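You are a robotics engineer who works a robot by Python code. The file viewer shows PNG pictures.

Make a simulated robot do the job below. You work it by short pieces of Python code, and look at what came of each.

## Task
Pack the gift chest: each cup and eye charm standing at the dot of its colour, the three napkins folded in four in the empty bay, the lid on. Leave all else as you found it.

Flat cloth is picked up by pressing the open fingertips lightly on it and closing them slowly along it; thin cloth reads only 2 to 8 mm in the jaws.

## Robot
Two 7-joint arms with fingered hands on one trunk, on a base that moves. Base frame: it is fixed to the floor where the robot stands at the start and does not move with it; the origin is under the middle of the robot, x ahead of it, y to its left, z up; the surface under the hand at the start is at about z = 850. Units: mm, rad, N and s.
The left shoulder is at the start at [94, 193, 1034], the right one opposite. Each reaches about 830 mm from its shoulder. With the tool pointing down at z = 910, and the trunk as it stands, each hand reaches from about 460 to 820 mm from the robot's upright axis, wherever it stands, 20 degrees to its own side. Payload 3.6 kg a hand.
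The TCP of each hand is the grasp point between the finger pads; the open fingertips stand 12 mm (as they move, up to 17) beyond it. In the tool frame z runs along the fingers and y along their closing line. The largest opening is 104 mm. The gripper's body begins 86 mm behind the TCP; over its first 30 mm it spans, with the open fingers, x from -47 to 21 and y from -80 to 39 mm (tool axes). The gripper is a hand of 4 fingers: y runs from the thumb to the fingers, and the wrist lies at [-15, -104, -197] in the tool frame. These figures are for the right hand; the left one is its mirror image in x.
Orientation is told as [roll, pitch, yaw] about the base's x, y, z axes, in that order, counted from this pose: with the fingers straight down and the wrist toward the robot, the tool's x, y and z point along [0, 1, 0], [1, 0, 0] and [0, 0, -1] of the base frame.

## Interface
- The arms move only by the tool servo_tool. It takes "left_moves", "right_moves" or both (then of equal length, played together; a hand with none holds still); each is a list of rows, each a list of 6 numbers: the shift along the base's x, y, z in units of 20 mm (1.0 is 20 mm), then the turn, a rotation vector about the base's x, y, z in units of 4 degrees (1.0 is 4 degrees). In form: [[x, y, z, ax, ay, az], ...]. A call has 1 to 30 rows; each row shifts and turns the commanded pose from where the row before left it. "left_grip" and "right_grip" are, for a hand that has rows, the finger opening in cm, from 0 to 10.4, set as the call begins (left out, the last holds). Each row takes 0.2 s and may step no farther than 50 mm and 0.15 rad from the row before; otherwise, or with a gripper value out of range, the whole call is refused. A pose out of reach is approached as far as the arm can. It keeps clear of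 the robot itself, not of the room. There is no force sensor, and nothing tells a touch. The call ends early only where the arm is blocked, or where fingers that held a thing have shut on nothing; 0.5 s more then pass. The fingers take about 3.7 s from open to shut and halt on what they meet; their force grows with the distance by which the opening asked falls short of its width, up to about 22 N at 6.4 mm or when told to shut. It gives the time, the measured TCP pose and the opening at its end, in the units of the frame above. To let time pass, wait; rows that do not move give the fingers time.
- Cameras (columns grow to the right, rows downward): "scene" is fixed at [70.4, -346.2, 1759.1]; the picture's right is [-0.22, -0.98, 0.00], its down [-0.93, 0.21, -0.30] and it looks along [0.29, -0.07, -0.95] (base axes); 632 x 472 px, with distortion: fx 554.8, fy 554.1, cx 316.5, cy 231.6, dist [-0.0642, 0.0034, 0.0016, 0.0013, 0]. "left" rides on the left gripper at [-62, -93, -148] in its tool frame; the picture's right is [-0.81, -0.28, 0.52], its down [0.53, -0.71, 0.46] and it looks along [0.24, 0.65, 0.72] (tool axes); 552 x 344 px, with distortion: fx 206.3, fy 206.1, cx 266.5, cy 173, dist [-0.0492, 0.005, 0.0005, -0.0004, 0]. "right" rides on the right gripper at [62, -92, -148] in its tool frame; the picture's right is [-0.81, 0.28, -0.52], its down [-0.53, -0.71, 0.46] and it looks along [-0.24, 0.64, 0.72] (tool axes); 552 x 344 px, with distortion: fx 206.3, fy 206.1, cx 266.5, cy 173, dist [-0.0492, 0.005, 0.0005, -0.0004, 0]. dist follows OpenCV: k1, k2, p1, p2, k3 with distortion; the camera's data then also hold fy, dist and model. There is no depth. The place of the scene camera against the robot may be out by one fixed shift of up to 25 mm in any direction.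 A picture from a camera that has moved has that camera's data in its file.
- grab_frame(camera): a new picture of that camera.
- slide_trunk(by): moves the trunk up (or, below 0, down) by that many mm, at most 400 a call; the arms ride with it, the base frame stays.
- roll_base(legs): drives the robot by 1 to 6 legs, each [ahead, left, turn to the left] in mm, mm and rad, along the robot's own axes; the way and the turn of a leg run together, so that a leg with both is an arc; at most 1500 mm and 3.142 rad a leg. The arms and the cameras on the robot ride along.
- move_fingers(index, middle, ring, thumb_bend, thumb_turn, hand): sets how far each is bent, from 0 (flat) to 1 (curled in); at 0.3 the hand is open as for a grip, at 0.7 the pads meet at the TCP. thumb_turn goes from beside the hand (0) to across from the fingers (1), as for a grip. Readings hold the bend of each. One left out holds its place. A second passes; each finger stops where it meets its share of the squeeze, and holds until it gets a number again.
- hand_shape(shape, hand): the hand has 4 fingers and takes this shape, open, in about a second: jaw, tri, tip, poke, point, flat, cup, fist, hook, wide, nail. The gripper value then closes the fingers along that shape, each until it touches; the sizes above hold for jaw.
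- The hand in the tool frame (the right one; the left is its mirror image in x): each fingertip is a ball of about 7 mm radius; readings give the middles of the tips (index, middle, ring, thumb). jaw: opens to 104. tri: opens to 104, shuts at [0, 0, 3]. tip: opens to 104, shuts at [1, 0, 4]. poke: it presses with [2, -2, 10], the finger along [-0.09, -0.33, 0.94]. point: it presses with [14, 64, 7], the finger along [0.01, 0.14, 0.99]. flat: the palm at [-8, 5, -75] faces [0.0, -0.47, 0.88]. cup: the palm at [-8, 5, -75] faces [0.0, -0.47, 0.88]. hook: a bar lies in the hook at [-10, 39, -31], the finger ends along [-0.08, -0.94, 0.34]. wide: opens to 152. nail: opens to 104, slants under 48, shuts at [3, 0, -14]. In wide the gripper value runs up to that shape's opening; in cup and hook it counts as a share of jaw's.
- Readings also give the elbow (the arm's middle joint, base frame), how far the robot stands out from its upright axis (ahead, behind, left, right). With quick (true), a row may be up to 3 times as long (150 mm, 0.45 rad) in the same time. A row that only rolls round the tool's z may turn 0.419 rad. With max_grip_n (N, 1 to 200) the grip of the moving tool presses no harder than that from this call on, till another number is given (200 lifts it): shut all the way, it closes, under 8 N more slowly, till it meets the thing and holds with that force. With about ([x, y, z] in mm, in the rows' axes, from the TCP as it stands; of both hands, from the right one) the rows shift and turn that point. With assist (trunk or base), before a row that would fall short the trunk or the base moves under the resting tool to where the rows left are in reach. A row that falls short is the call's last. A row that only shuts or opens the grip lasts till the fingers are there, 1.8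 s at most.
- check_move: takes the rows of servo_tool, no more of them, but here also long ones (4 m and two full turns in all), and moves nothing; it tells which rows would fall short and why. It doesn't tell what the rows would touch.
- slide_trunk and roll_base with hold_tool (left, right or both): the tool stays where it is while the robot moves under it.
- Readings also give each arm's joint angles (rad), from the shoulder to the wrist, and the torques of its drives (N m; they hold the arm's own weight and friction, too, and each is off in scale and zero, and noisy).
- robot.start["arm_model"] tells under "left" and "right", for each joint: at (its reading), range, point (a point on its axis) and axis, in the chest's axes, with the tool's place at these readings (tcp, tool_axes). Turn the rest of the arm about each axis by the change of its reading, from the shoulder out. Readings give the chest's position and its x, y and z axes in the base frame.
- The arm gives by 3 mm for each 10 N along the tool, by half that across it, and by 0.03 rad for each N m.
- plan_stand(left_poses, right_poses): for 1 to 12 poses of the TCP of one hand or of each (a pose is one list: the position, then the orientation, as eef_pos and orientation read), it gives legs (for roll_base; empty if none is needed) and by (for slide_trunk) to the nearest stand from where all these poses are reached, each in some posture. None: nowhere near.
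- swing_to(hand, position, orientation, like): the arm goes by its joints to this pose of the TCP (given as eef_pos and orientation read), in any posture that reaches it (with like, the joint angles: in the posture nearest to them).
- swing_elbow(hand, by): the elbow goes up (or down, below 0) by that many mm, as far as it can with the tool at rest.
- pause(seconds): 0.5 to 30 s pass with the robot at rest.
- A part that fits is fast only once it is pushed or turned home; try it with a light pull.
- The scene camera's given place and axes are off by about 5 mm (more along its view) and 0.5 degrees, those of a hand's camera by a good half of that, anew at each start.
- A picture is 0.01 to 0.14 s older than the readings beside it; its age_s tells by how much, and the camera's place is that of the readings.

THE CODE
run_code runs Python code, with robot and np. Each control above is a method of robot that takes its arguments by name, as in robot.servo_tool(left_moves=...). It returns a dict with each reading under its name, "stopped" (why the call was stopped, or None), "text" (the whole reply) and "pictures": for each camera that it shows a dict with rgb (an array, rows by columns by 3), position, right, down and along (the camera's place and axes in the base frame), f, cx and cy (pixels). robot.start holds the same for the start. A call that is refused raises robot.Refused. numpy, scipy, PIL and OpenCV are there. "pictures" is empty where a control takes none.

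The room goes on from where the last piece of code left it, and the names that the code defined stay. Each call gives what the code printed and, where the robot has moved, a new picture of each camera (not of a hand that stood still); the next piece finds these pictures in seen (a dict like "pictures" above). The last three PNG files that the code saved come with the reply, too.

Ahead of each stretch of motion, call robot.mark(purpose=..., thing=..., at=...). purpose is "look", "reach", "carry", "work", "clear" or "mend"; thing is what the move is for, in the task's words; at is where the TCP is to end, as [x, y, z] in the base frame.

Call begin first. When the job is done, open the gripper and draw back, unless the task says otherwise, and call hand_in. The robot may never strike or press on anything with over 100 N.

Request:
begin()

```text
The code runs in /workdir/runs/start0.
time_s: 0.0
left_eef_pos: [482.8, -44.0, 1081.3]
left_orientation: [0.0, 0.002, 0.002]
left_gripper_width: 103.7
left_shape: jaw
left_bend: [0.3, 0.3, 0.3, 0.3, 0.97]
left_fingertips: [[-5.5, 58.4, 3.4], [11.1, 59.4, 4.0], [28.0, 59.9, 0.1], [0.2, -59.4, 2.0]]
left_joint angles: [2.716, 0.264, -1.339, 1.719, 1.471, -1.784, 1.433]
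left_joint torques: [13.5, 2.3, 5.56, -2.55, -0.55, 0.11, 0.0]
left_elbow: [359.0, 246.0, 1192.0]
right_eef_pos: [364.9, -456.8, 1083.3]
right_orientation: [0.0, 0.0, 0.0]
right_gripper_width: 103.7
right_shape: jaw
right_bend: [0.3, 0.3, 0.3, 0.3, 0.97]
right_fingertips: [[6.8, 58.2, 2.6], [-10.7, 58.5, 3.4], [-27.9, 59.7, 0.3], [0.0, -59.1, 1.8]]
right_joint angles: [-0.665, 1.492, 2.227, 1.85, 1.681, -1.838, 0.225]
right_joint torques: [4.54, 3.91, 4.23, -1.33, -0.09, 0.67, 0.05]
right_elbow: [87.0, -505.0, 1051.0]
trunk travel left (down, up): [-262.0, 274.0]
robot x, y, heading: [-1.8, -2.7, 0.001]
stands out: [560.0, 290.0, 310.0, 570.0]
chest position: [77.4, 0.0, 1046.0]
chest axes: [[0.8075, 0.0, -0.5898], [0.0, 1.0, 0.0], [0.5898, 0.0, 0.8075]]
at 0 s; pictures: scene, right, left
```

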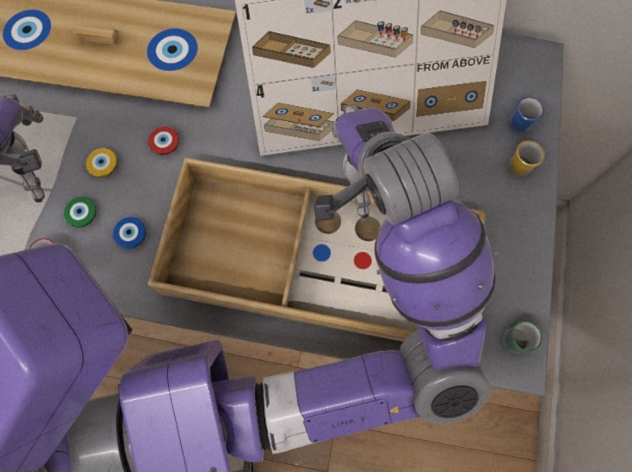

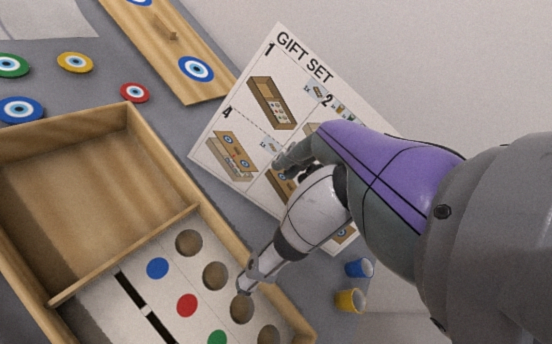

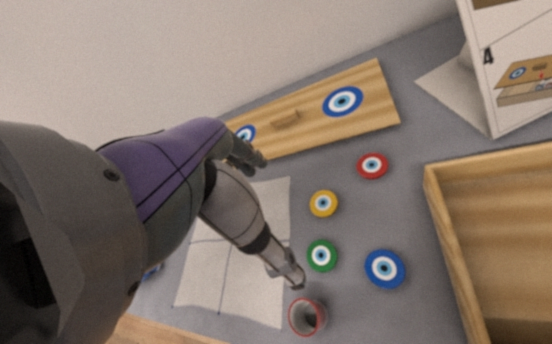

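```python
from PIL import Image
import cv2, json
print(robot.start.keys())
for k,v in robot.start['pictures'].items():
    print(k,{a:(b if a!='rgb' else b.shape) for a,b in v.items()})
    im=Image.fromarray(v['rgb']); im.resize((im.width*3,im.height*3),Image.LANCZOS).save(f'{k}0.png')
print(robot.start['arm_model'])
print(robot.start['text'])
```

```text
dict_keys(['stopped', 'text', 'time_s', 'left_eef_pos', 'left_orientation', 'left_gripper_width', 'left_shape', 'left_bend', 'left_fingertips', 'left_joint angles', 'left_joint torques', 'left_elbow', 'right_eef_pos', 'right_orientation', 'right_gripper_width', 'right_shape', 'right_bend', 'right_fingertips', 'right_joint angles', 'right_joint torques', 'right_elbow', 'trunk travel left (down, up)', 'robot x, y, heading', 'stands out', 'chest position', 'chest axes', 'pictures', 'arm_model'])
scene {'position': array([  70.4, -346.2, 1759.1]), 'right': array([-0.2219, -0.9751,  0.    ]), 'down': array([-0.9297,  0.2116, -0.3015]), 'along': array([ 0.294 , -0.0669, -0.9535]), 'f': 554.8, 'cx': 316.5, 'cy': 231.6, 'fy': 554.1, 'dist': array([-0.0642,  0.0034,  0.0016,  0.0013,  0.    ]), 'model': 'radial', 'age_s': 0.093, 'rgb': (472, 632, 3)}
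right {'position': array([ 272.3, -394.9, 1231.7]), 'right': array([ 0.2763, -0.8096,  0.5178]), 'down': array([-0.712 , -0.5343, -0.4555]), 'along': array([ 0.6455, -0.2428, -0.7241]), 'f': 206.3, 'cx': 266.5, 'cy': 173.0, 'fy': 206.1, 'dist': array([-0.0492,  0.005 ,  0.0005, -0.0004,  0.    ]), 'model': 'radial', 'age_s': 0.079, 'rgb': (344, 552, 3)}
left {'position': array([ 390.4, -106.5, 1230.5]), 'right': array([-0.2727, -0.8114, -0.5169]), 'down': array([-0.715 ,  0.5305, -0.4555]), 'along': array([ 0.6439,  0.2454, -0.7248]), 'f': 206.3, 'cx': 266.5, 'cy': 173.0, 'fy': 206.1, 'dist': array([-0.0492,  0.005 ,  0.0005, -0.0004,  0.    ]), 'model': 'radial', 'age_s': 0.08, 'rgb': (344, 552, 3)}
{'left': {'at': [2.71486, 0.26285, -1.33954, 1.72002, 1.47184, -1.78408, 1.43222], 'range': [[-1.15192, 2.96706], [-0.40143, 2.56563], [-2.56563, 2.56563], [0.03491, 2.51327], [-2.86234, 2.86234], [-2.00713, 2.00713], [-3.00197, 3.00197]], 'point': [[20.0, 124.6, 0.0], [20.0, 192.6, 0.0], [57.4, 216.9, 82.3], [141.7, 246.3, 283.8], [137.8, 160.4, 328.1], [106.0, -29.1, 365.5], [158.6, -29.1, 349.5]], 'axis': [[0.0, -1.0, 0.0], [-0.9103, 0.0, 0.4139], [-0.3996, -0.2598, -0.8791], [0.9107, -0.2214, -0.3486], [0.1623, 0.9681, -0.1908], [-0.2879, -0.1385, -0.9476], [-0.9568, -0.0009, 0.2908]], 'slides': [False, False, False, False, False, False, False], 'tcp': [306.6, -44.0, 267.6], 'tool_axes': [[-0.001, 1.0, -0.0001], [0.8081, 0.0009, 0.5891], [0.5891, 0.0004, -0.8081]]}, 'right': {'at': [-0.6648, 1.49226, 2.22739, 1.8504, 1.6804, -1.83801, 0.2255], 'range': [[-1.15192, 2.96706], [-0.40143, 2.56563], [-2.56563, 2.56563], [0.03491, 2.51327], [-2.86234, 2.86234], [-2.00713, 2.00713], [-3.00197, 3.00197]], 'point': [[20.0, -124.6, 0.0], [20.0, -192.6, 0.0], [15.5, -285.9, -5.8],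 [5.1, -505.5, 9.8], [5.6, -514.1, 106.1], [9.5, -471.9, 297.3], [62.2, -471.9, 281.4]], 'axis': [[0.0, -1.0, 0.0], [-0.787, 0.0, 0.617], [-0.0484, -0.9969, -0.0618], [-0.9988, 0.0479, 0.0098], [0.0199, 0.2153, 0.9763], [0.0649, -0.9748, 0.2136], [0.957, 0.0002, -0.2901]], 'slides': [False, False, False, False, False, False, False], 'tcp': [210.2, -456.8, 199.6], 'tool_axes': [[-0.0001, 1.0, 0.0004], [0.8076, -0.0002, 0.5897], [0.5897, 0.0003, -0.8076]]}}
time_s: 0.0
left_eef_pos: [482.8, -44.0, 1081.3]
left_orientation: [0.0, 0.002, 0.002]
left_gripper_width: 103.7
left_shape: jaw
left_bend: [0.3, 0.3, 0.3, 0.3, 0.97]
left_fingertips: [[-5.5, 58.4, 3.4], [11.1, 59.4, 4.0], [28.0, 59.9, 0.1], [0.2, -59.4, 2.0]]
left_joint angles: [2.716, 0.264, -1.339, 1.719, 1.471, -1.784, 1.433]
left_joint torques: [13.5, 2.3, 5.56, -2.55, -0.55, 0.11, 0.0]
left_elbow: [359.0, 246.0, 1192.0]
right_eef_pos: [364.9, -456.8, 1083.3]
right_orientation: [0.0, 0.0, 0.0]
right_gripper_width: 103.7
right_shape: jaw
right_bend: [0.3, 0.3, 0.3, 0.3, 0.97]
right_fingertips: [[6.8, 58.2, 2.6], [-10.7, 58.5, 3.4], [-27.9, 59.7, 0.3], [0.0, -59.1, 1.8]]
right_joint angles: [-0.665, 1.492, 2.227, 1.85, 1.681, -1.838, 0.225]
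right_joint torques: [4.54, 3.91, 4.23, -1.33, -0.09, 0.67, 0.05]
right_elbow: [87.0, -505.0, 1051.0]
trunk travel left (down, up): [-262.0, 274.0]
robot x, y, heading: [-1.8, -2.7, 0.001]
stands out: [560.0, 290.0, 310.0, 570.0]
chest position: [77.4, 0.0, 1046.0]
chest axes: [[0.8075, 0.0, -0.5898], [0.0, 1.0, 0.0], [0.5898, 0.0, 0.8075]]
at 0 s; pictures: scene0.png, right0.png, left0.png
```

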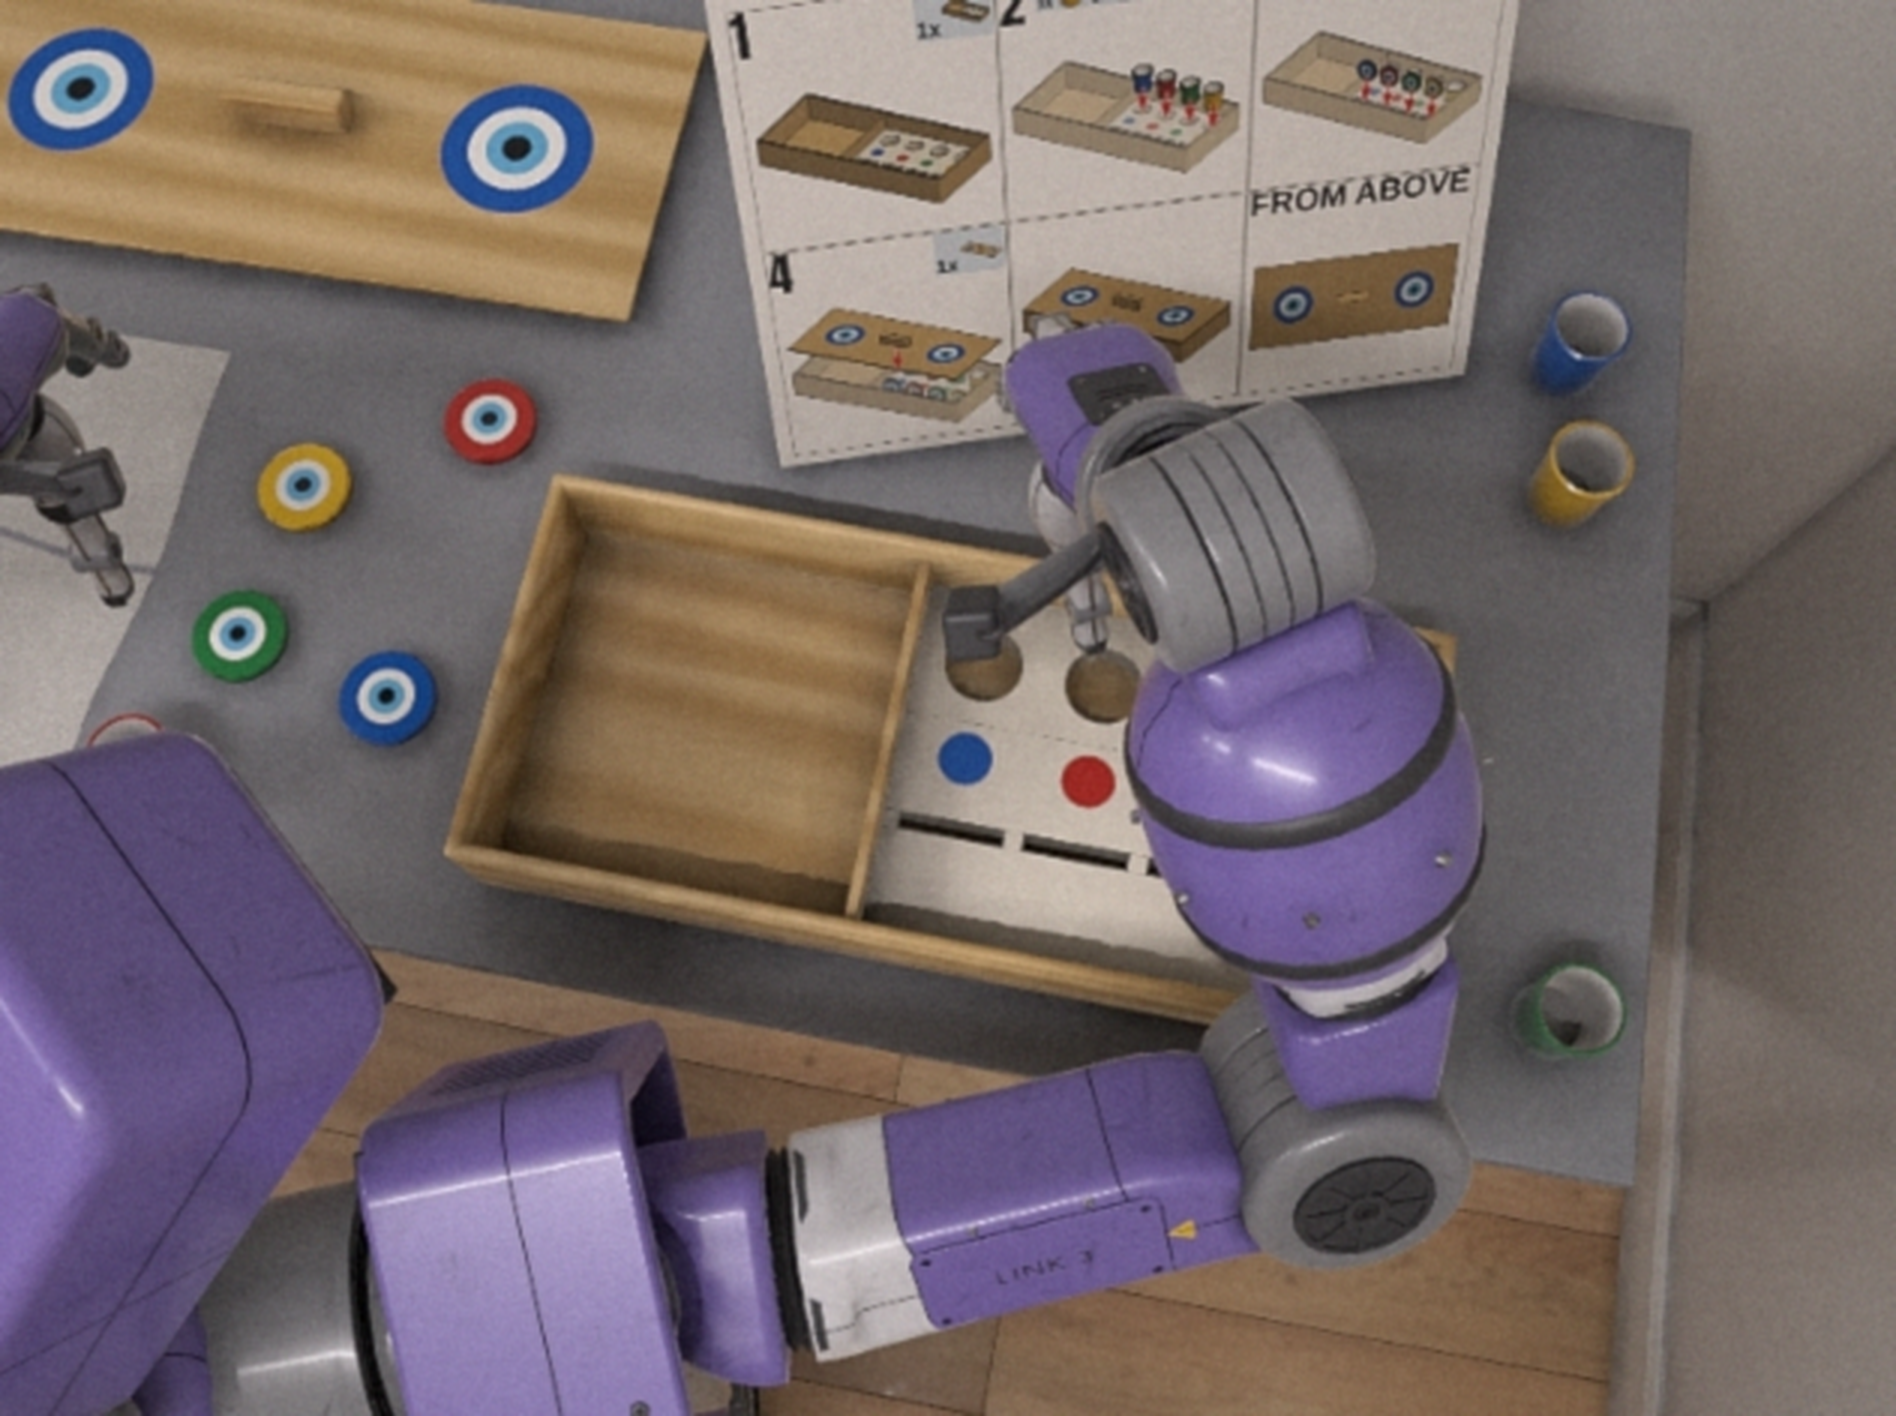

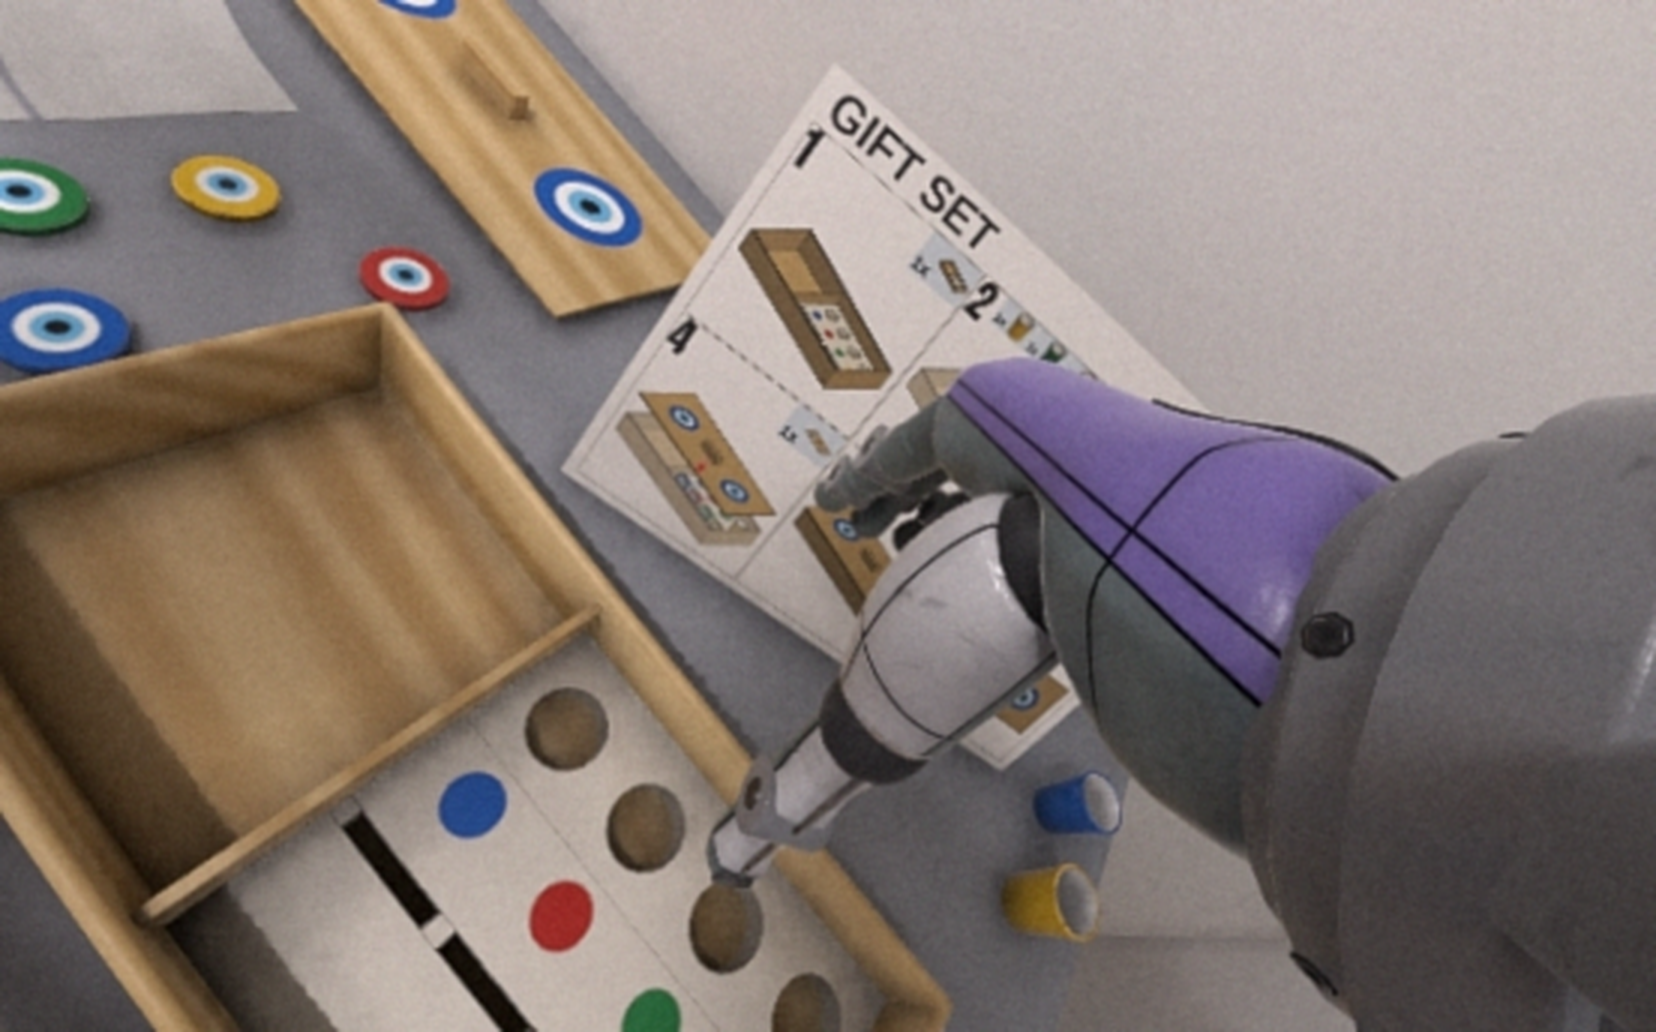

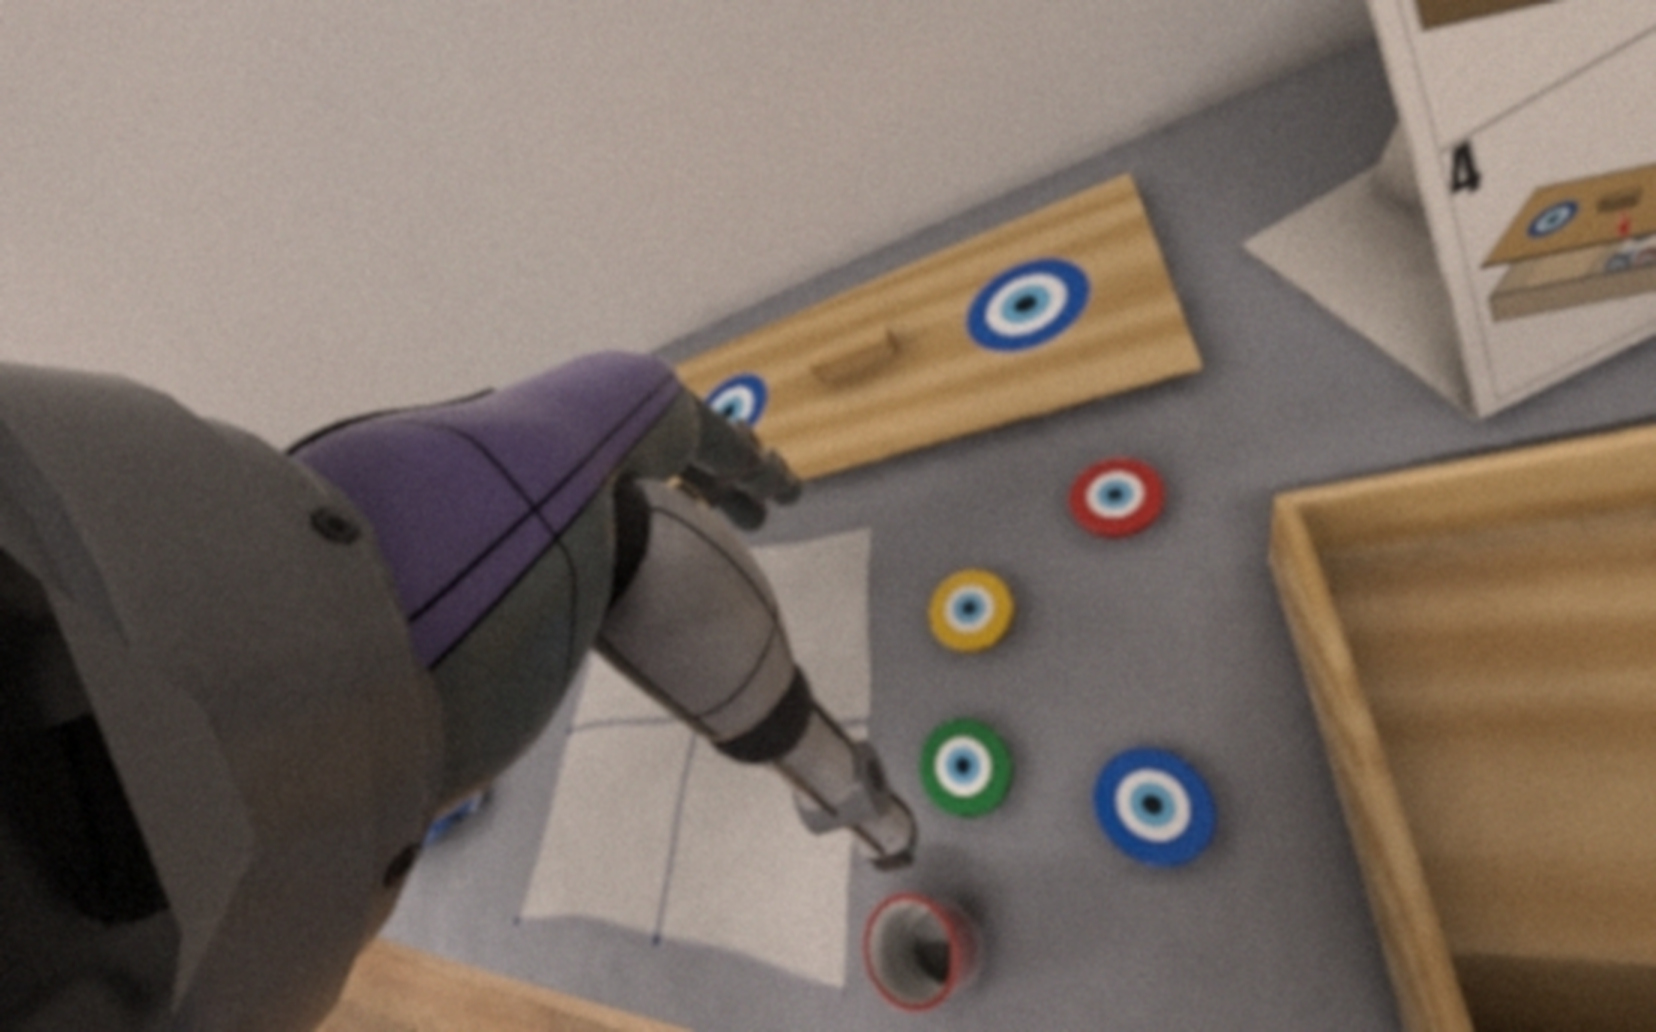

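```python
from scipy.spatial.transform import Rotation as Rot
from scipy.optimize import least_squares
np.set_printoptions(precision=1,suppress=True,linewidth=150)
def Kd(c): return np.array([[c['f'],0,c['cx']],[0,c['fy'],c['cy']],[0,0,1.]]), np.array(c['dist'],float)
def Rc(c):
    M=np.array([c['right'],c['down'],c['along']],float).T
    u,s,vt=np.linalg.svd(M); return u@vt
def ray(c,uv):
    K,d=Kd(c)
    n=cv2.undistortPointsIter(np.array(uv,float).reshape(-1,1,2),K,d,None,None,(3,50,1e-9)).reshape(-1,2)
    v=np.c_[n,np.ones(len(n))]@Rc(c).T
    v/=np.linalg.norm(v,axis=1)[:,None]
    return v[0] if np.ndim(uv)==1 else v
def onz(c,uv,z):
    v=ray(c,uv);p=np.array(c['position'],float)
    if v.ndim==1: return p+v*(z-p[2])/v[2]
    return p+v*((z-p[2])/v[:,2])[:,None]
def proj(c,P):
    K,d=Kd(c);P=np.array(P,float)
    q=(P.reshape(-1,3)-np.array(c['position'],float))@Rc(c)
    uv=cv2.projectPoints(q,np.zeros(3),np.zeros(3),K,d)[0].reshape(-1,2)
    return uv[0] if P.ndim==1 else uv
def tri(obs):
    A=np.zeros((3,3));b=np.zeros(3)
    for c,uv in obs:
        v=ray(c,uv);M=np.eye(3)-np.outer(v,v);A+=M;b+=M@np.array(c['position'],float)
    p=np.linalg.solve(A,b)
    return p,[float(np.round(np.linalg.norm(proj(c,p)-uv),1)) for c,uv in obs]
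def s3(u,v,k=3): return np.array([(u+.5)/k-.5,(v+.5)/k-.5])
P0=robot.start['pictures'];S0,R0,L0=P0['scene'],P0['right'],P0['left']
pts={'red':[(489,418),(404,274),(1114,494)],'yel':[(303,484),(227,184),(968,607)],'grn':[(238,632),(18,190),(962,765)],'blu':[(386,695),(57,326),(1152,803)],
'lideye':[(516,148),(590,206),(1025,303)],'lidcorner':[(628,320),(557,316),(1201,368)],'boxFL':[(556,478),(388,303),(1277,497)],'card':[(782,466),(562,468),(1480,416)],'nap':[(230,352),(298,110),(871,528)]}
for k,(a,b,c) in pts.items():
    print(k,'RL',*tri([(R0,s3(*b)),(L0,s3(*c))]),'SL',*tri([(S0,s3(*a)),(L0,s3(*c))]),'S850',onz(S0,s3(*a),850))
for k,(a,b) in {'bluedot':[(965,758),(472,804)],'reddot':[(1087,781),(561,916)],'h1':[(984,664),(566,729)],'h2':[(1103,686),(646,827)],'cupb':[(1592,328),(1101,802)],'cupy':[(1595,459),(1077,902)]}.items():
    print(k,*tri([(S0,s3(*a)),(R0,s3(*b))]))
for k,a in {'tblFR':(1690,128),'tblNR':(1632,1186),'tblN':(375,948)}.items(): print(k,onz(S0,s3(*a),850))
for k,a in {'napNR':(843,988),'napNL':(518,920),'napFR':(871,528),'napmidL':(568,730),'napmidN':(657,940),'napmidR':(866,720),'ctr':(697,722),'blue?':(450,820),'tblN':(380,940),'tblN2':(690,1030),'tblF':(1150,130)}.items(): print(k,onz(L0,s3(*a),850))
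```

```text
red RL [ 592.7 -179.9  860.6] [0.6, 0.7] SL [ 583.1 -178.   868.4] [3.3, 3.3] S850 [ 586.9 -174.9  850. ]
yel RL [574.9 -66.3 860.6] [1.0, 1.0] SL [559.2 -68.1 881.3] [3.7, 3.7] S850 [569.1 -57.9 850. ]
grn RL [489.7 -19.4 860.4] [1.6, 1.2] SL [496.9  -6.9 826.9] [3.8, 3.6] S850 [482.4 -10.1 850. ]
blu RL [433.2 -99.5 859.3] [1.5, 1.4] SL [432.  -94.8 842.3] [4.1, 4.8] S850 [423.8 -91.9 850. ]
lideye RL [ 775.3 -223.1  866.7] [0.2, 0.2] SL [ 759.  -220.1  878.8] [1.8, 1.4] S850 [ 777.8 -217.6  850. ]
lidcorner RL [ 639.8 -271.9  861.6] [0.1, 0.2] SL [ 631.2 -269.5  864.9] [2.8, 2.7] S850 [ 634.6 -268.9  850. ]
boxFL RL [ 516.3 -222.7  919.8] [0.4, 0.4] SL [ 509.3 -220.5  920.2] [4.2, 5.3] S850 [ 537.6 -209.1  850. ]
card RL [ 526.  -345.6  856.6] [0.2, 0.2] SL [ 520.3 -344.6  853.7] [3.8, 4.6] S850 [ 514.6 -343.4  850. ]
nap RL [674.1 -30.8 857.6] [0.5, 0.5] SL [628.5 -43.9 916.6] [1.0, 0.8] S850 [670.8 -21.2 850. ]
bluedot [ 332.3 -415.   776.9] [0.1, 0.1]
reddot [ 293.1 -481.8  821.6] [2.5, 2.8]
h1 [ 434.7 -455.8  637.8] [1.2, 1.0]
h2 [ 346.9 -503.3  834.1] [3.5, 3.7]
cupb [ 479.5 -822.1  906.1] [4.5, 3.6]
cupy [ 400.1 -798.1  902. ] [4.5, 4.0]
tblFR [ 625.8 -970.8  850. ]
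tblNR [   4.2 -702.   850. ]
tblN [278.9 -67.8 850. ]
napNR [413.7  98.3 850. ]
napNL [533.7 368.5 850. ]
napFR [681.2 -29.5 850. ]
napmidL [669.2 302.5 850. ]
napmidN [477.8 227.7 850. ]
napmidR [547.2  29.4 850. ]
ctr [610.1 162.2 850. ]
blue? [651.3 466.9 850. ]
tblN [574.9 562.6 850. ]
tblN2 [421.9 210.3 850. ]
tblF [ 887.  -407.8  850. ]
at 0 s; pictures: none, as the robot has not moved
```

```python
from PIL import ImageDraw
TH=np.radians(-23.4)
U=np.array([np.cos(TH),np.sin(TH),0]);V=np.array([-np.sin(TH),np.cos(TH),0]);Z=np.array([0,0,1.])
def T(p): p=np.array(p,float); return np.stack([p@U,p@V,p[...,2]],-1)
def B(u,v,z): return u*U+v*V+z*Z
def ortho(c,z,ur,vr,s=2,name=None,step=50):
    us=np.arange(ur[1],ur[0],-1/s);vs=np.arange(vr[1],vr[0],-1/s)
    uu,vv=np.meshgrid(us,vs,indexing='ij')
    P=uu[...,None]*U+vv[...,None]*V+z*Z
    q=(P-np.array(c['position']))@Rc(c)
    K,d=Kd(c);x=q[...,0]/q[...,2];y=q[...,1]/q[...,2];r2=x*x+y*y
    f=1+d[0]*r2+d[1]*r2*r2
    xd=x*f+2*d[2]*x*y+d[3]*(r2+2*x*x);yd=y*f+d[2]*(r2+2*y*y)+2*d[3]*x*y
    mx=(K[0,0]*xd+K[0,2]).astype('f4');my=(K[1,1]*yd+K[1,2]).astype('f4')
    mx[(q[...,2]<=0)|(r2>4)]=-10
    im=cv2.remap(c['rgb'],mx,my,cv2.INTER_CUBIC)
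    if name is None: return im
    I=Image.fromarray(im);D=ImageDraw.Draw(I,'RGBA')
    for u in np.arange(np.ceil(ur[0]/step)*step,ur[1],step):
        y=(ur[1]-u)*s;D.line([(0,y),(I.width,y)],fill=(0,255,255,70));D.text((2,y+1),str(int(u)),fill=(255,0,0))
    for v in np.arange(np.ceil(vr[0]/step)*step,vr[1],step):
        x=(vr[1]-v)*s;D.line([(x,0),(x,I.height)],fill=(0,255,255,70));D.text((x+2,2),str(int(v)),fill=(255,0,0))
    I.save(name);return im
def crop(c,box,k,name,marks=None,step=10,gain=1):
    x0,y0,x1,y1=box
    a=np.clip(c['rgb'].astype(float)*gain,0,255).astype('u1')
    I=Image.fromarray(a).crop(box).resize(((x1-x0)*k,(y1-y0)*k),Image.BICUBIC);D=ImageDraw.Draw(I,'RGBA')
    for x in range(int(np.ceil(x0/step))*step,x1,step):
        X=(x-x0+.5)*k;D.line([(X,0),(X,8)],fill=(255,0,0));D.text((X+2,8),str(x),fill=(255,0,0))
    for y in range(int(np.ceil(y0/step))*step,y1,step):
        Y=(y-y0+.5)*k;D.line([(0,Y),(8,Y)],fill=(255,0,0));D.text((10,Y-5),str(y),fill=(255,0,0))
    if marks is not None:
        for m in marks:
            X=(m[0]-x0+.5)*k;Y=(m[1]-y0+.5)*k;D.ellipse([X-1.5,Y-1.5,X+1.5,Y+1.5],fill=(0,255,0))
    I.save(name)
ortho(S0,858,(250,1000),(-700,350),1.6,'oS.png');ortho(L0,858,(250,1000),(-100,900),1.6,'oL.png');ortho(R0,875,(300,700),(-520,50),3,'oR.png')
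```

```text
at 0 s; pictures: oS.png, oL.png, oR.png
```

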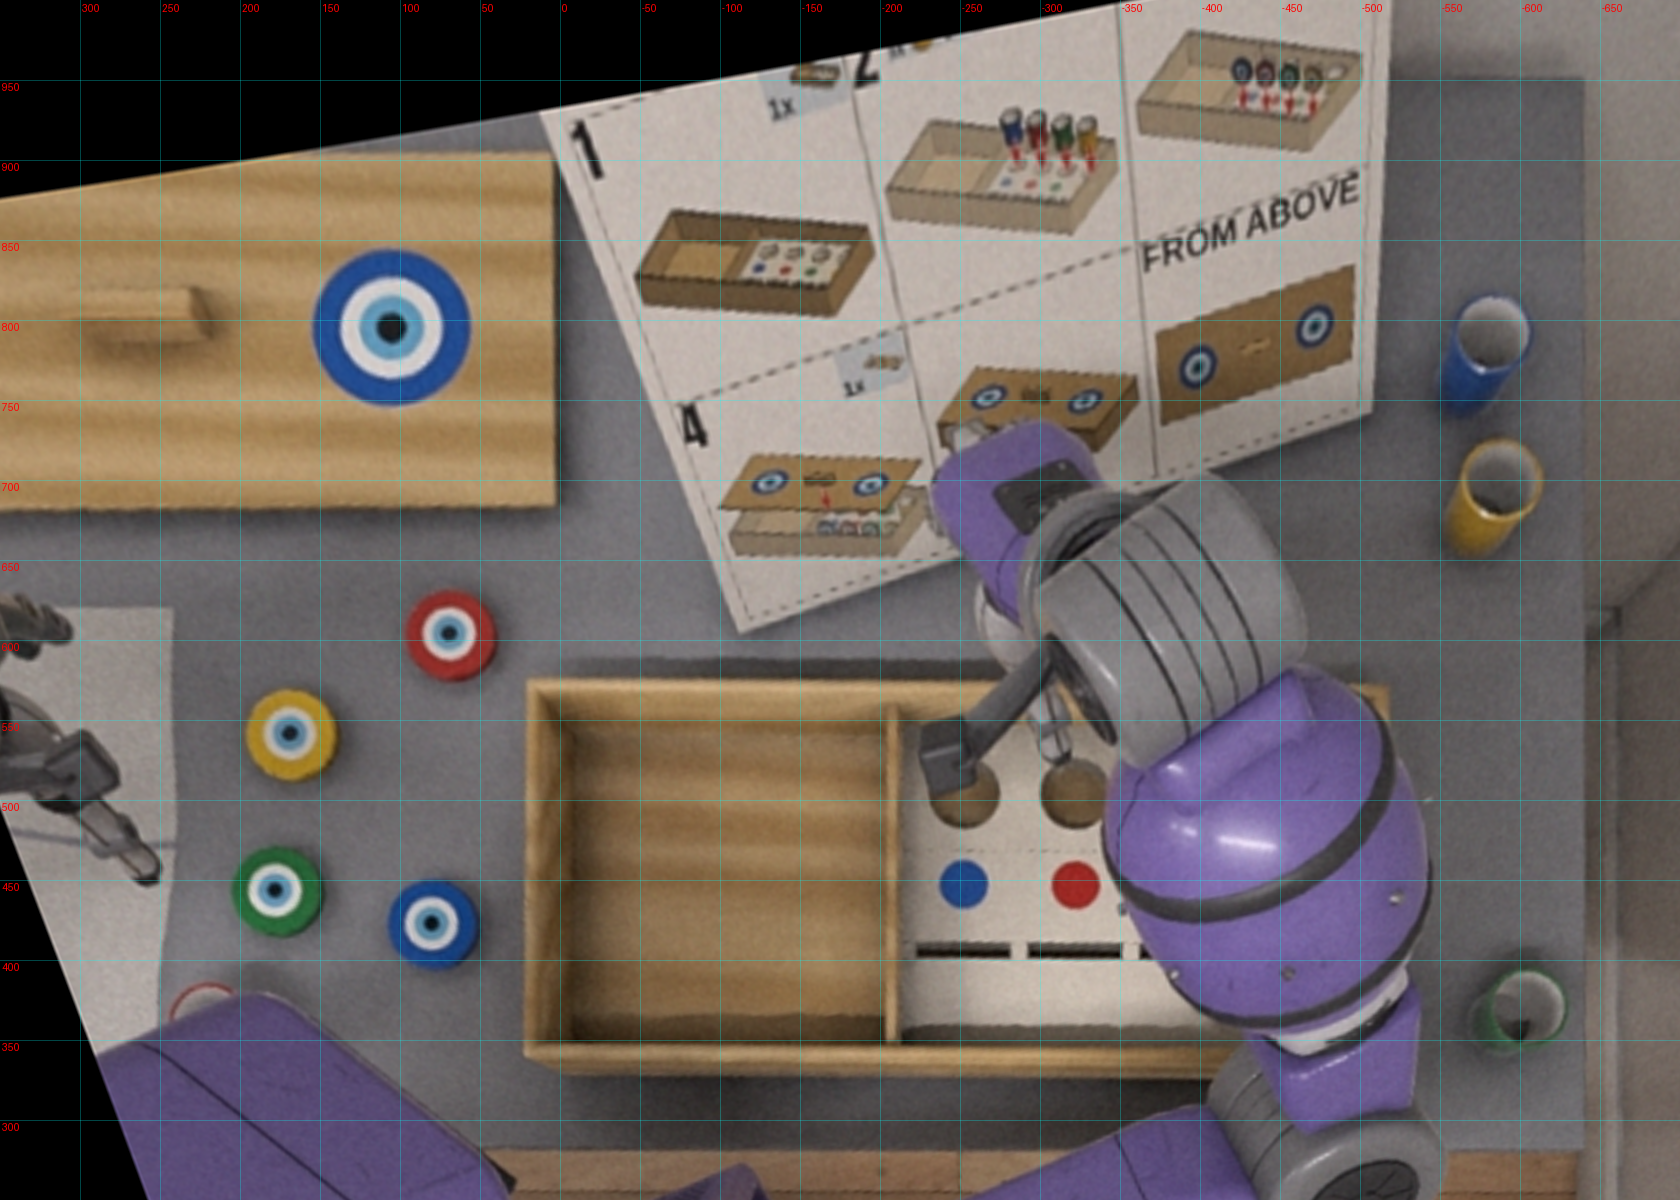

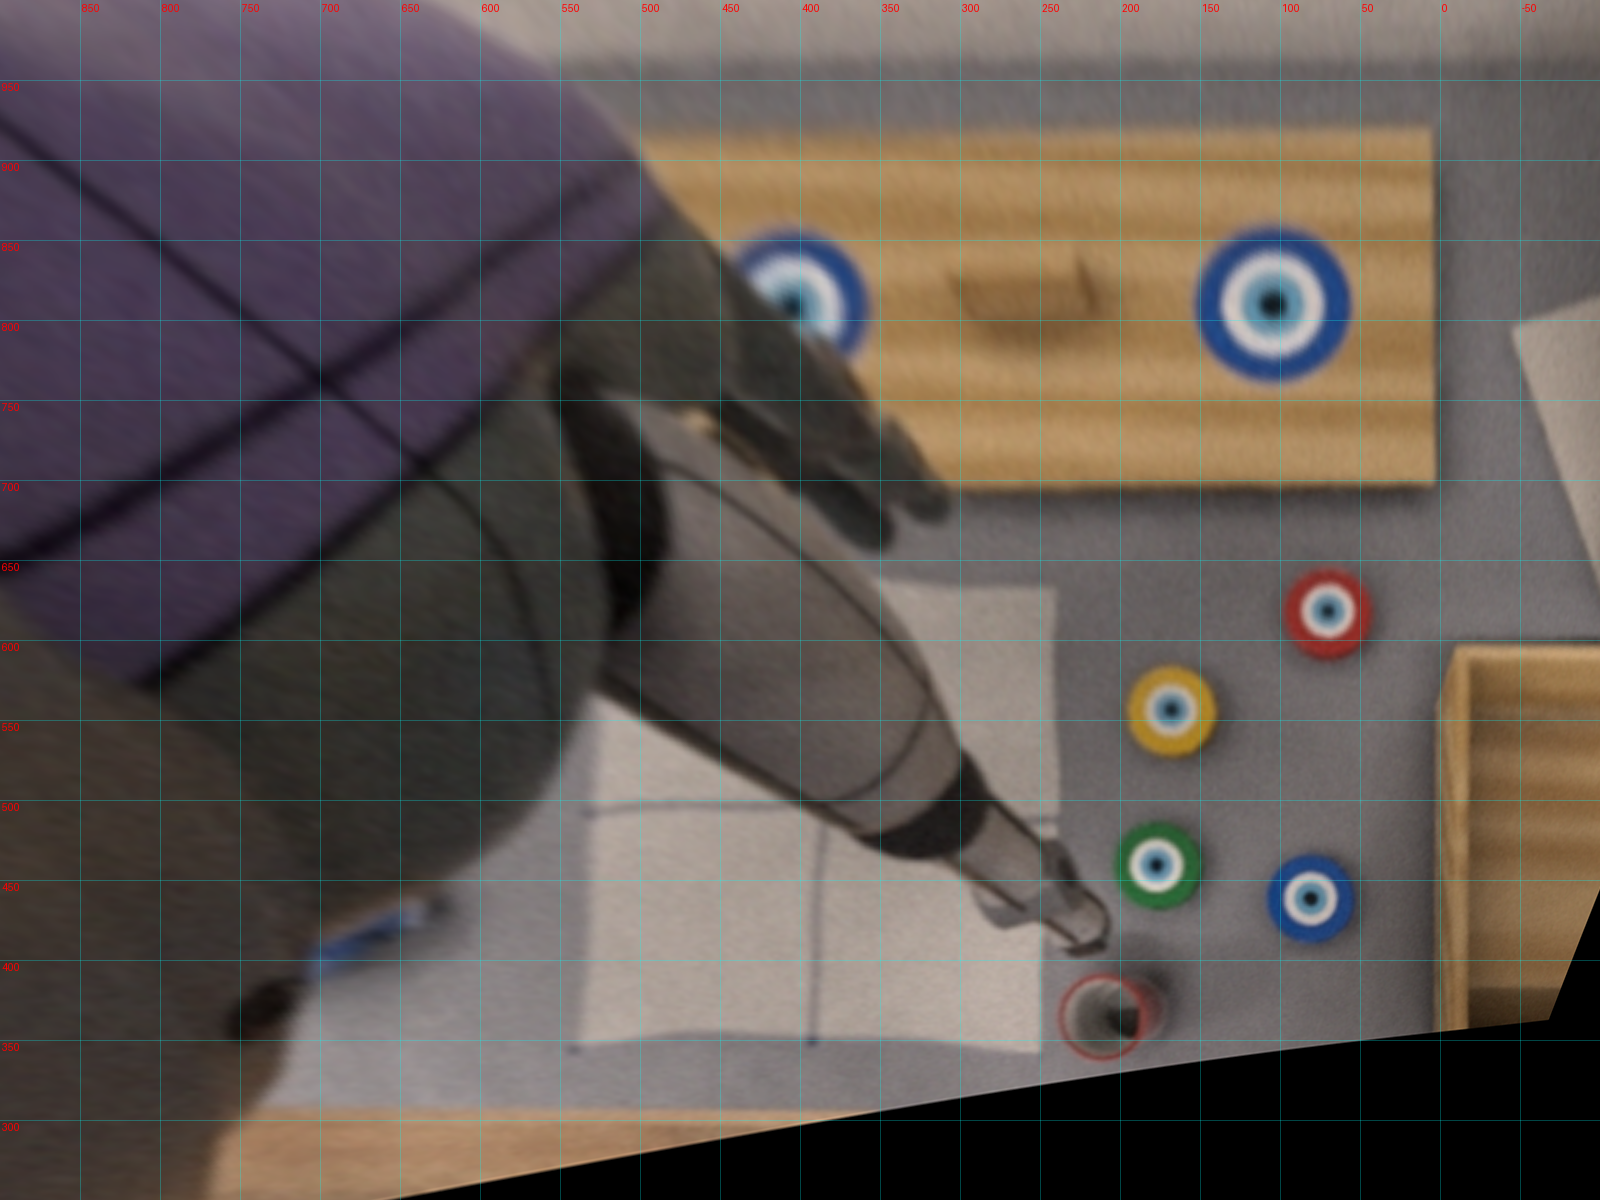

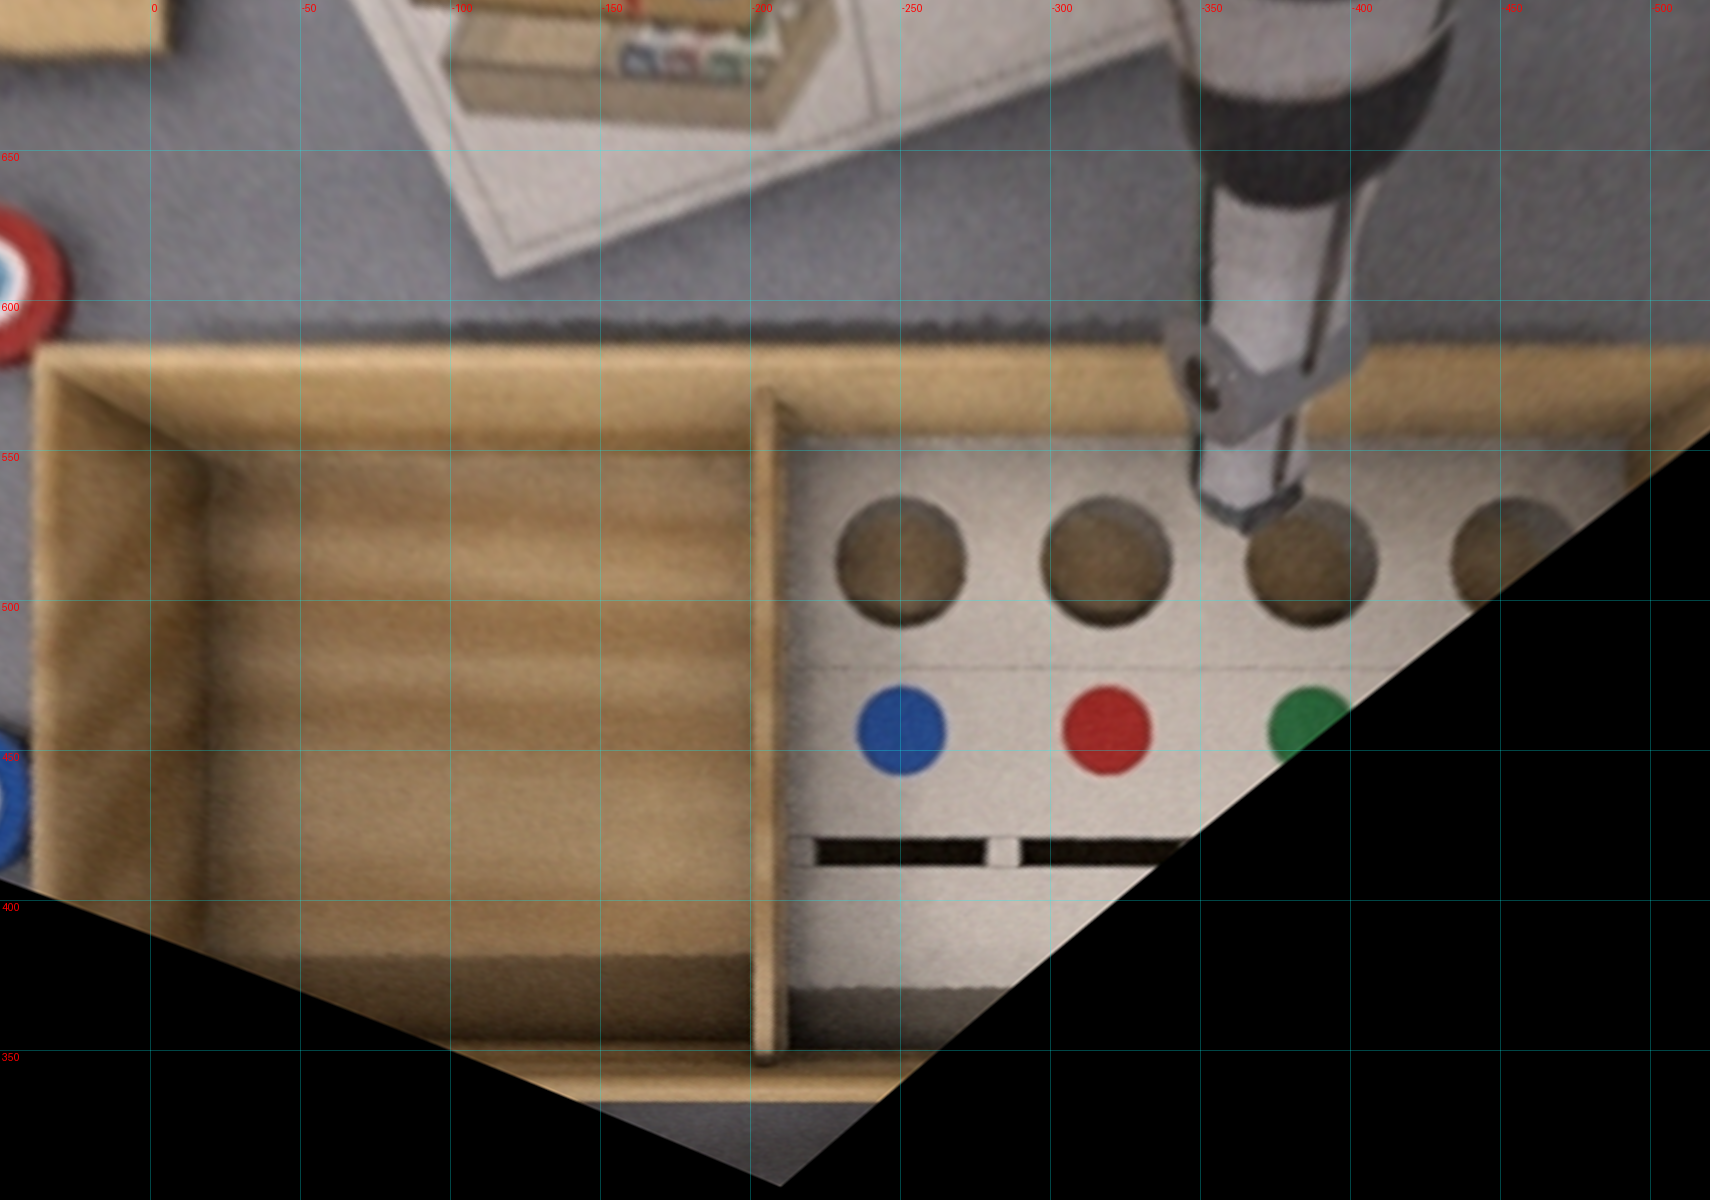

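```python
AM=robot.start['arm_model']; last=robot.start
R00=np.array([[0,1,0],[1,0,0],[0,0,-1.]]).T
def Rori(o): return Rot.from_euler('xyz',o).as_matrix()@R00
def oriR(R): return Rot.from_matrix(R@R00.T).as_euler('xyz')
def rv(ax,deg): ax=np.array(ax,float); return Rot.from_rotvec(ax/np.linalg.norm(ax)*np.radians(deg)).as_matrix()
def RT(yaw=0,pitch=0,roll=0):
    # table-frame yaw; pitch>0 tips the fingers forward (tool z toward tool y); roll about tool y
    return rv(Z,np.degrees(TH)+yaw)@rv([0,-1,0],pitch)@R00@rv([0,1,0],roll)
def chest(r=None):
    r=r or last; return np.array(r['chest position'],float),np.array(r['chest axes'],float).T
def fk(h,q,ch=None,full=False):
    m=AM[h];cp,cR=ch if ch is not None else chest()
    R=np.eye(3);t=np.zeros(3);pts=[];axs=[]
    for i in range(7):
        a=np.array(m['axis'][i]);a=a/np.linalg.norm(a);p=np.array(m['point'][i])
        pts.append(cp+cR@(R@p+t));axs.append(cR@R@a)
        th=q[i]-m['at'][i];Kx=np.array([[0,-a[2],a[1]],[a[2],0,-a[0]],[-a[1],a[0],0]])
        Ri=np.eye(3)+np.sin(th)*Kx+(1-np.cos(th))*Kx@Kx
        t=R@(p-Ri@p)+t;R=R@Ri
    P=cp+cR@(R@np.array(m['tcp'])+t);Rt=cR@R@np.array(m['tool_axes']).T
    return (P,Rt,np.array(pts),np.array(axs)) if full else (P,Rt)
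def ik(h,P,R,q0,ch=None,n=80,wmid=0.02):
    rg=np.array(AM[h]['range']);q=np.array(q0,float);mid=rg.mean(1);half=(rg[:,1]-rg[:,0])/2
    for it in range(n):
        p,Rt,pts,axs=fk(h,q,ch,True)
        e=np.r_[(P-p)/300,Rot.from_matrix(R@Rt.T).as_rotvec()]
        J=np.r_[np.cross(axs,p-pts).T/300,axs.T]
        x=(q-mid)/half;W=np.diag(1/(1+30*np.clip(abs(x)-.85,0,1)/.15))
        Jp=W@J.T@np.linalg.inv(J@W@J.T+1e-4*np.eye(6))
        dq=Jp@e+(np.eye(7)-Jp@J)@(-wmid*5*x**3)*(it<n-10)
        s=max(1,abs(dq).max()/.25);q=np.clip(q+dq/s,rg[:,0]+.02,rg[:,1]-.02)
    p,Rt,pts,axs=fk(h,q,ch,True)
    return q,np.linalg.norm(P-p),np.degrees(np.linalg.norm(Rot.from_matrix(R@Rt.T).as_rotvec())),pts
def pose(h,r=None):
    r=r or last; return np.array(r[h+'_eef_pos'],float),Rori(r[h+'_orientation'])
def qq(h): return np.array(last[h+'_joint angles'])
def row(P0,R0,P1,R1): return list((P1-P0)/20)+list(np.degrees(Rot.from_matrix(R1@R0.T).as_rotvec())/4)
def chk(h,*wps):
    P,R=pose(h);rows=[]
    for P1,R1 in wps: rows.append(row(P,R,P1,R1));P,R=P1,R1
    r=robot.check_move(**{h+'_moves':rows});return r
print(fk('right',qq('right'),full=True))
for nm,p,yaws in [('blue',B(775,-563,895),(-30,0)),('yel',B(690,-570,895),(-30,0)),('grn',B(380,-590,895),(-30,-60,0)),('red',B(372,193,895),(30,60,90)),('h1',B(512,-250,900),(0,30,-30)),('h4',B(512,-455,900),(0,30,-30)),('s1',B(416,-250,905),(0,)),('s4',B(416,-455,905),(0,))]:
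    for y in yaws:
        q,e,a,pts=ik('right',p,RT(y),qq('right'));print(nm,y,np.round(q,2).tolist(),round(e,1),round(a,1),T(pts[3]))
print(chk('right',(B(775,-563,1000),RT(-30)),(B(775,-563,895),RT(-30)))['text'])
print(robot.plan_stand(right_poses=[list(B(775,-563,895))+list(oriR(RT(-30))),list(B(512,-250,900))+list(oriR(RT(0))),list(B(380,-590,895))+list(oriR(RT(-30)))]))
```

```text
(array([ 364.8, -456.8, 1083. ]), array([[-0.,  1., -0.],
       [ 1.,  0.,  0.],
       [ 0., -0., -1.]]), array([[  93.6, -124.6, 1034.2],
       [  93.6, -192.6, 1034.2],
       [  86.5, -285.9, 1032.2],
       [  87.2, -505.5, 1050.9],
       [ 144.5, -514.2, 1128.3],
       [ 260.5, -472.1, 1280.4],
       [ 293.6, -472. , 1236.4]]), array([[ 0. , -1. ,  0. ],
       [-0.3,  0. ,  1. ],
       [-0.1, -1. , -0. ],
       [-0.8,  0. ,  0.6],
       [ 0.6,  0.2,  0.8],
       [ 0.2, -1. ,  0.1],
       [ 0.6,  0. , -0.8]]))
blue -30 [-1.11, 1.98, 2.54, 0.43, 0.74, -1.15, 0.01] 43.0 3.5 [ 402.4 -341.1 1034.6]
blue 0 [-1.11, 1.95, 2.55, 0.42, 1.04, -1.33, -0.66] 91.8 11.0 [ 396.8 -347.6 1035.3]
yel -30 [-0.11, 1.7, 0.77, 0.7, 1.51, -1.02, 0.17] 0.0 0.0 [ 335.8 -398.8 1064.9]
yel 0 [-0.69, 1.91, 1.71, 0.05, 1.67, -1.22, -0.84] 16.5 0.2 [ 390.9 -351.  1070.3]
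grn -30 [-0.48, 0.71, 1.81, 1.74, 1.21, -1.5, 0.09] 0.0 0.0 [  68.4 -424.4  943.3]
grn -60 [-0.49, 0.74, 1.75, 1.88, 0.9, -1.65, 0.69] 0.0 0.0 [  77.7 -428.2  946. ]
grn 0 [-0.49, 0.78, 1.85, 1.48, 1.51, -1.56, -0.53] 0.0 0.0 [  87.4 -433.3  954.7]
red 30 [-0.63, 2.55, 1.51, 2.32, 1.2, -1.61, 1.84] 78.6 12.6 [ 463.  -174.1 1115.5]
red 60 [-0.71, 2.55, 1.57, 2.31, 1.2, -1.26, 1.22] 12.9 2.0 [ 467.7 -172.  1096.7]
red 90 [-0.7, 2.49, 1.52, 2.2, 1.51, -0.94, 0.47] 0.0 0.0 [ 465.3 -190.2 1096.4]
h1 0 [-0.16, 1.16, 1.25, 2.36, 1.19, -1.61, 0.73] 0.0 0.0 [ 221.7 -437.7  957.8]
h1 30 [-0.11, 1.11, 1.25, 2.2, 1.49, -1.49, 0.09] 0.0 0.0 [ 214.5 -435.3  944.4]
h1 -30 [-0.73, 1.36, 1.65, 2.41, 1.1, -1.75, 1.44] 0.0 0.0 [ 251.1 -440.1 1028.6]
h4 0 [-0.22, 0.98, 1.52, 1.81, 1.29, -1.55, -0.02] 0.0 0.0 [ 170.1 -436.8  935. ]
h4 30 [-0.18, 1.07, 1.51, 1.55, 1.57, -1.65, -0.61] 0.0 0.0 [ 195.4 -438.8  947. ]
h4 -30 [-0.26, 1.0, 1.48, 1.98, 0.99, -1.64, 0.59] 0.0 0.0 [ 171.5 -438.7  940.9]
s1 0 [-0.36, 0.91, 1.62, 2.49, 1.38, -1.67, 0.74] 38.2 8.6 [ 138.4 -438.5  942.9]
s4 0 [-0.44, 0.73, 1.76, 2.02, 1.47, -1.56, -0.06] 0.0 0.0 [  79.1 -425.2  935.6]
right hand would fall short: row 1, 2 (row 1: the arm is stretched; short by 76.0 mm and 0.175 rad; no clear posture reaches the last pose from here; it does with the base 0.0 mm ahead and -100.0 to the left; it does with the tool turned by [-0.419, -0.314, 0.0] rad about the base axes; with assist the robot looks for a place from which the rows are in reach)
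right fingertips at the last pose, as now bent (base frame): [[527.0, -868.0, 892.0], [514.0, -878.0, 891.0], [500.0, -889.0, 895.0], [453.0, -777.0, 893.0]]
{'stopped': None, 'text': 'legs: [[0.0, -225.0, 0.0]]\nby: 200.0', 'legs': [[0.0, -225.0, 0.0]], 'by': 200.0, 'pictures': {}}
at 0 s; pictures: scene
```

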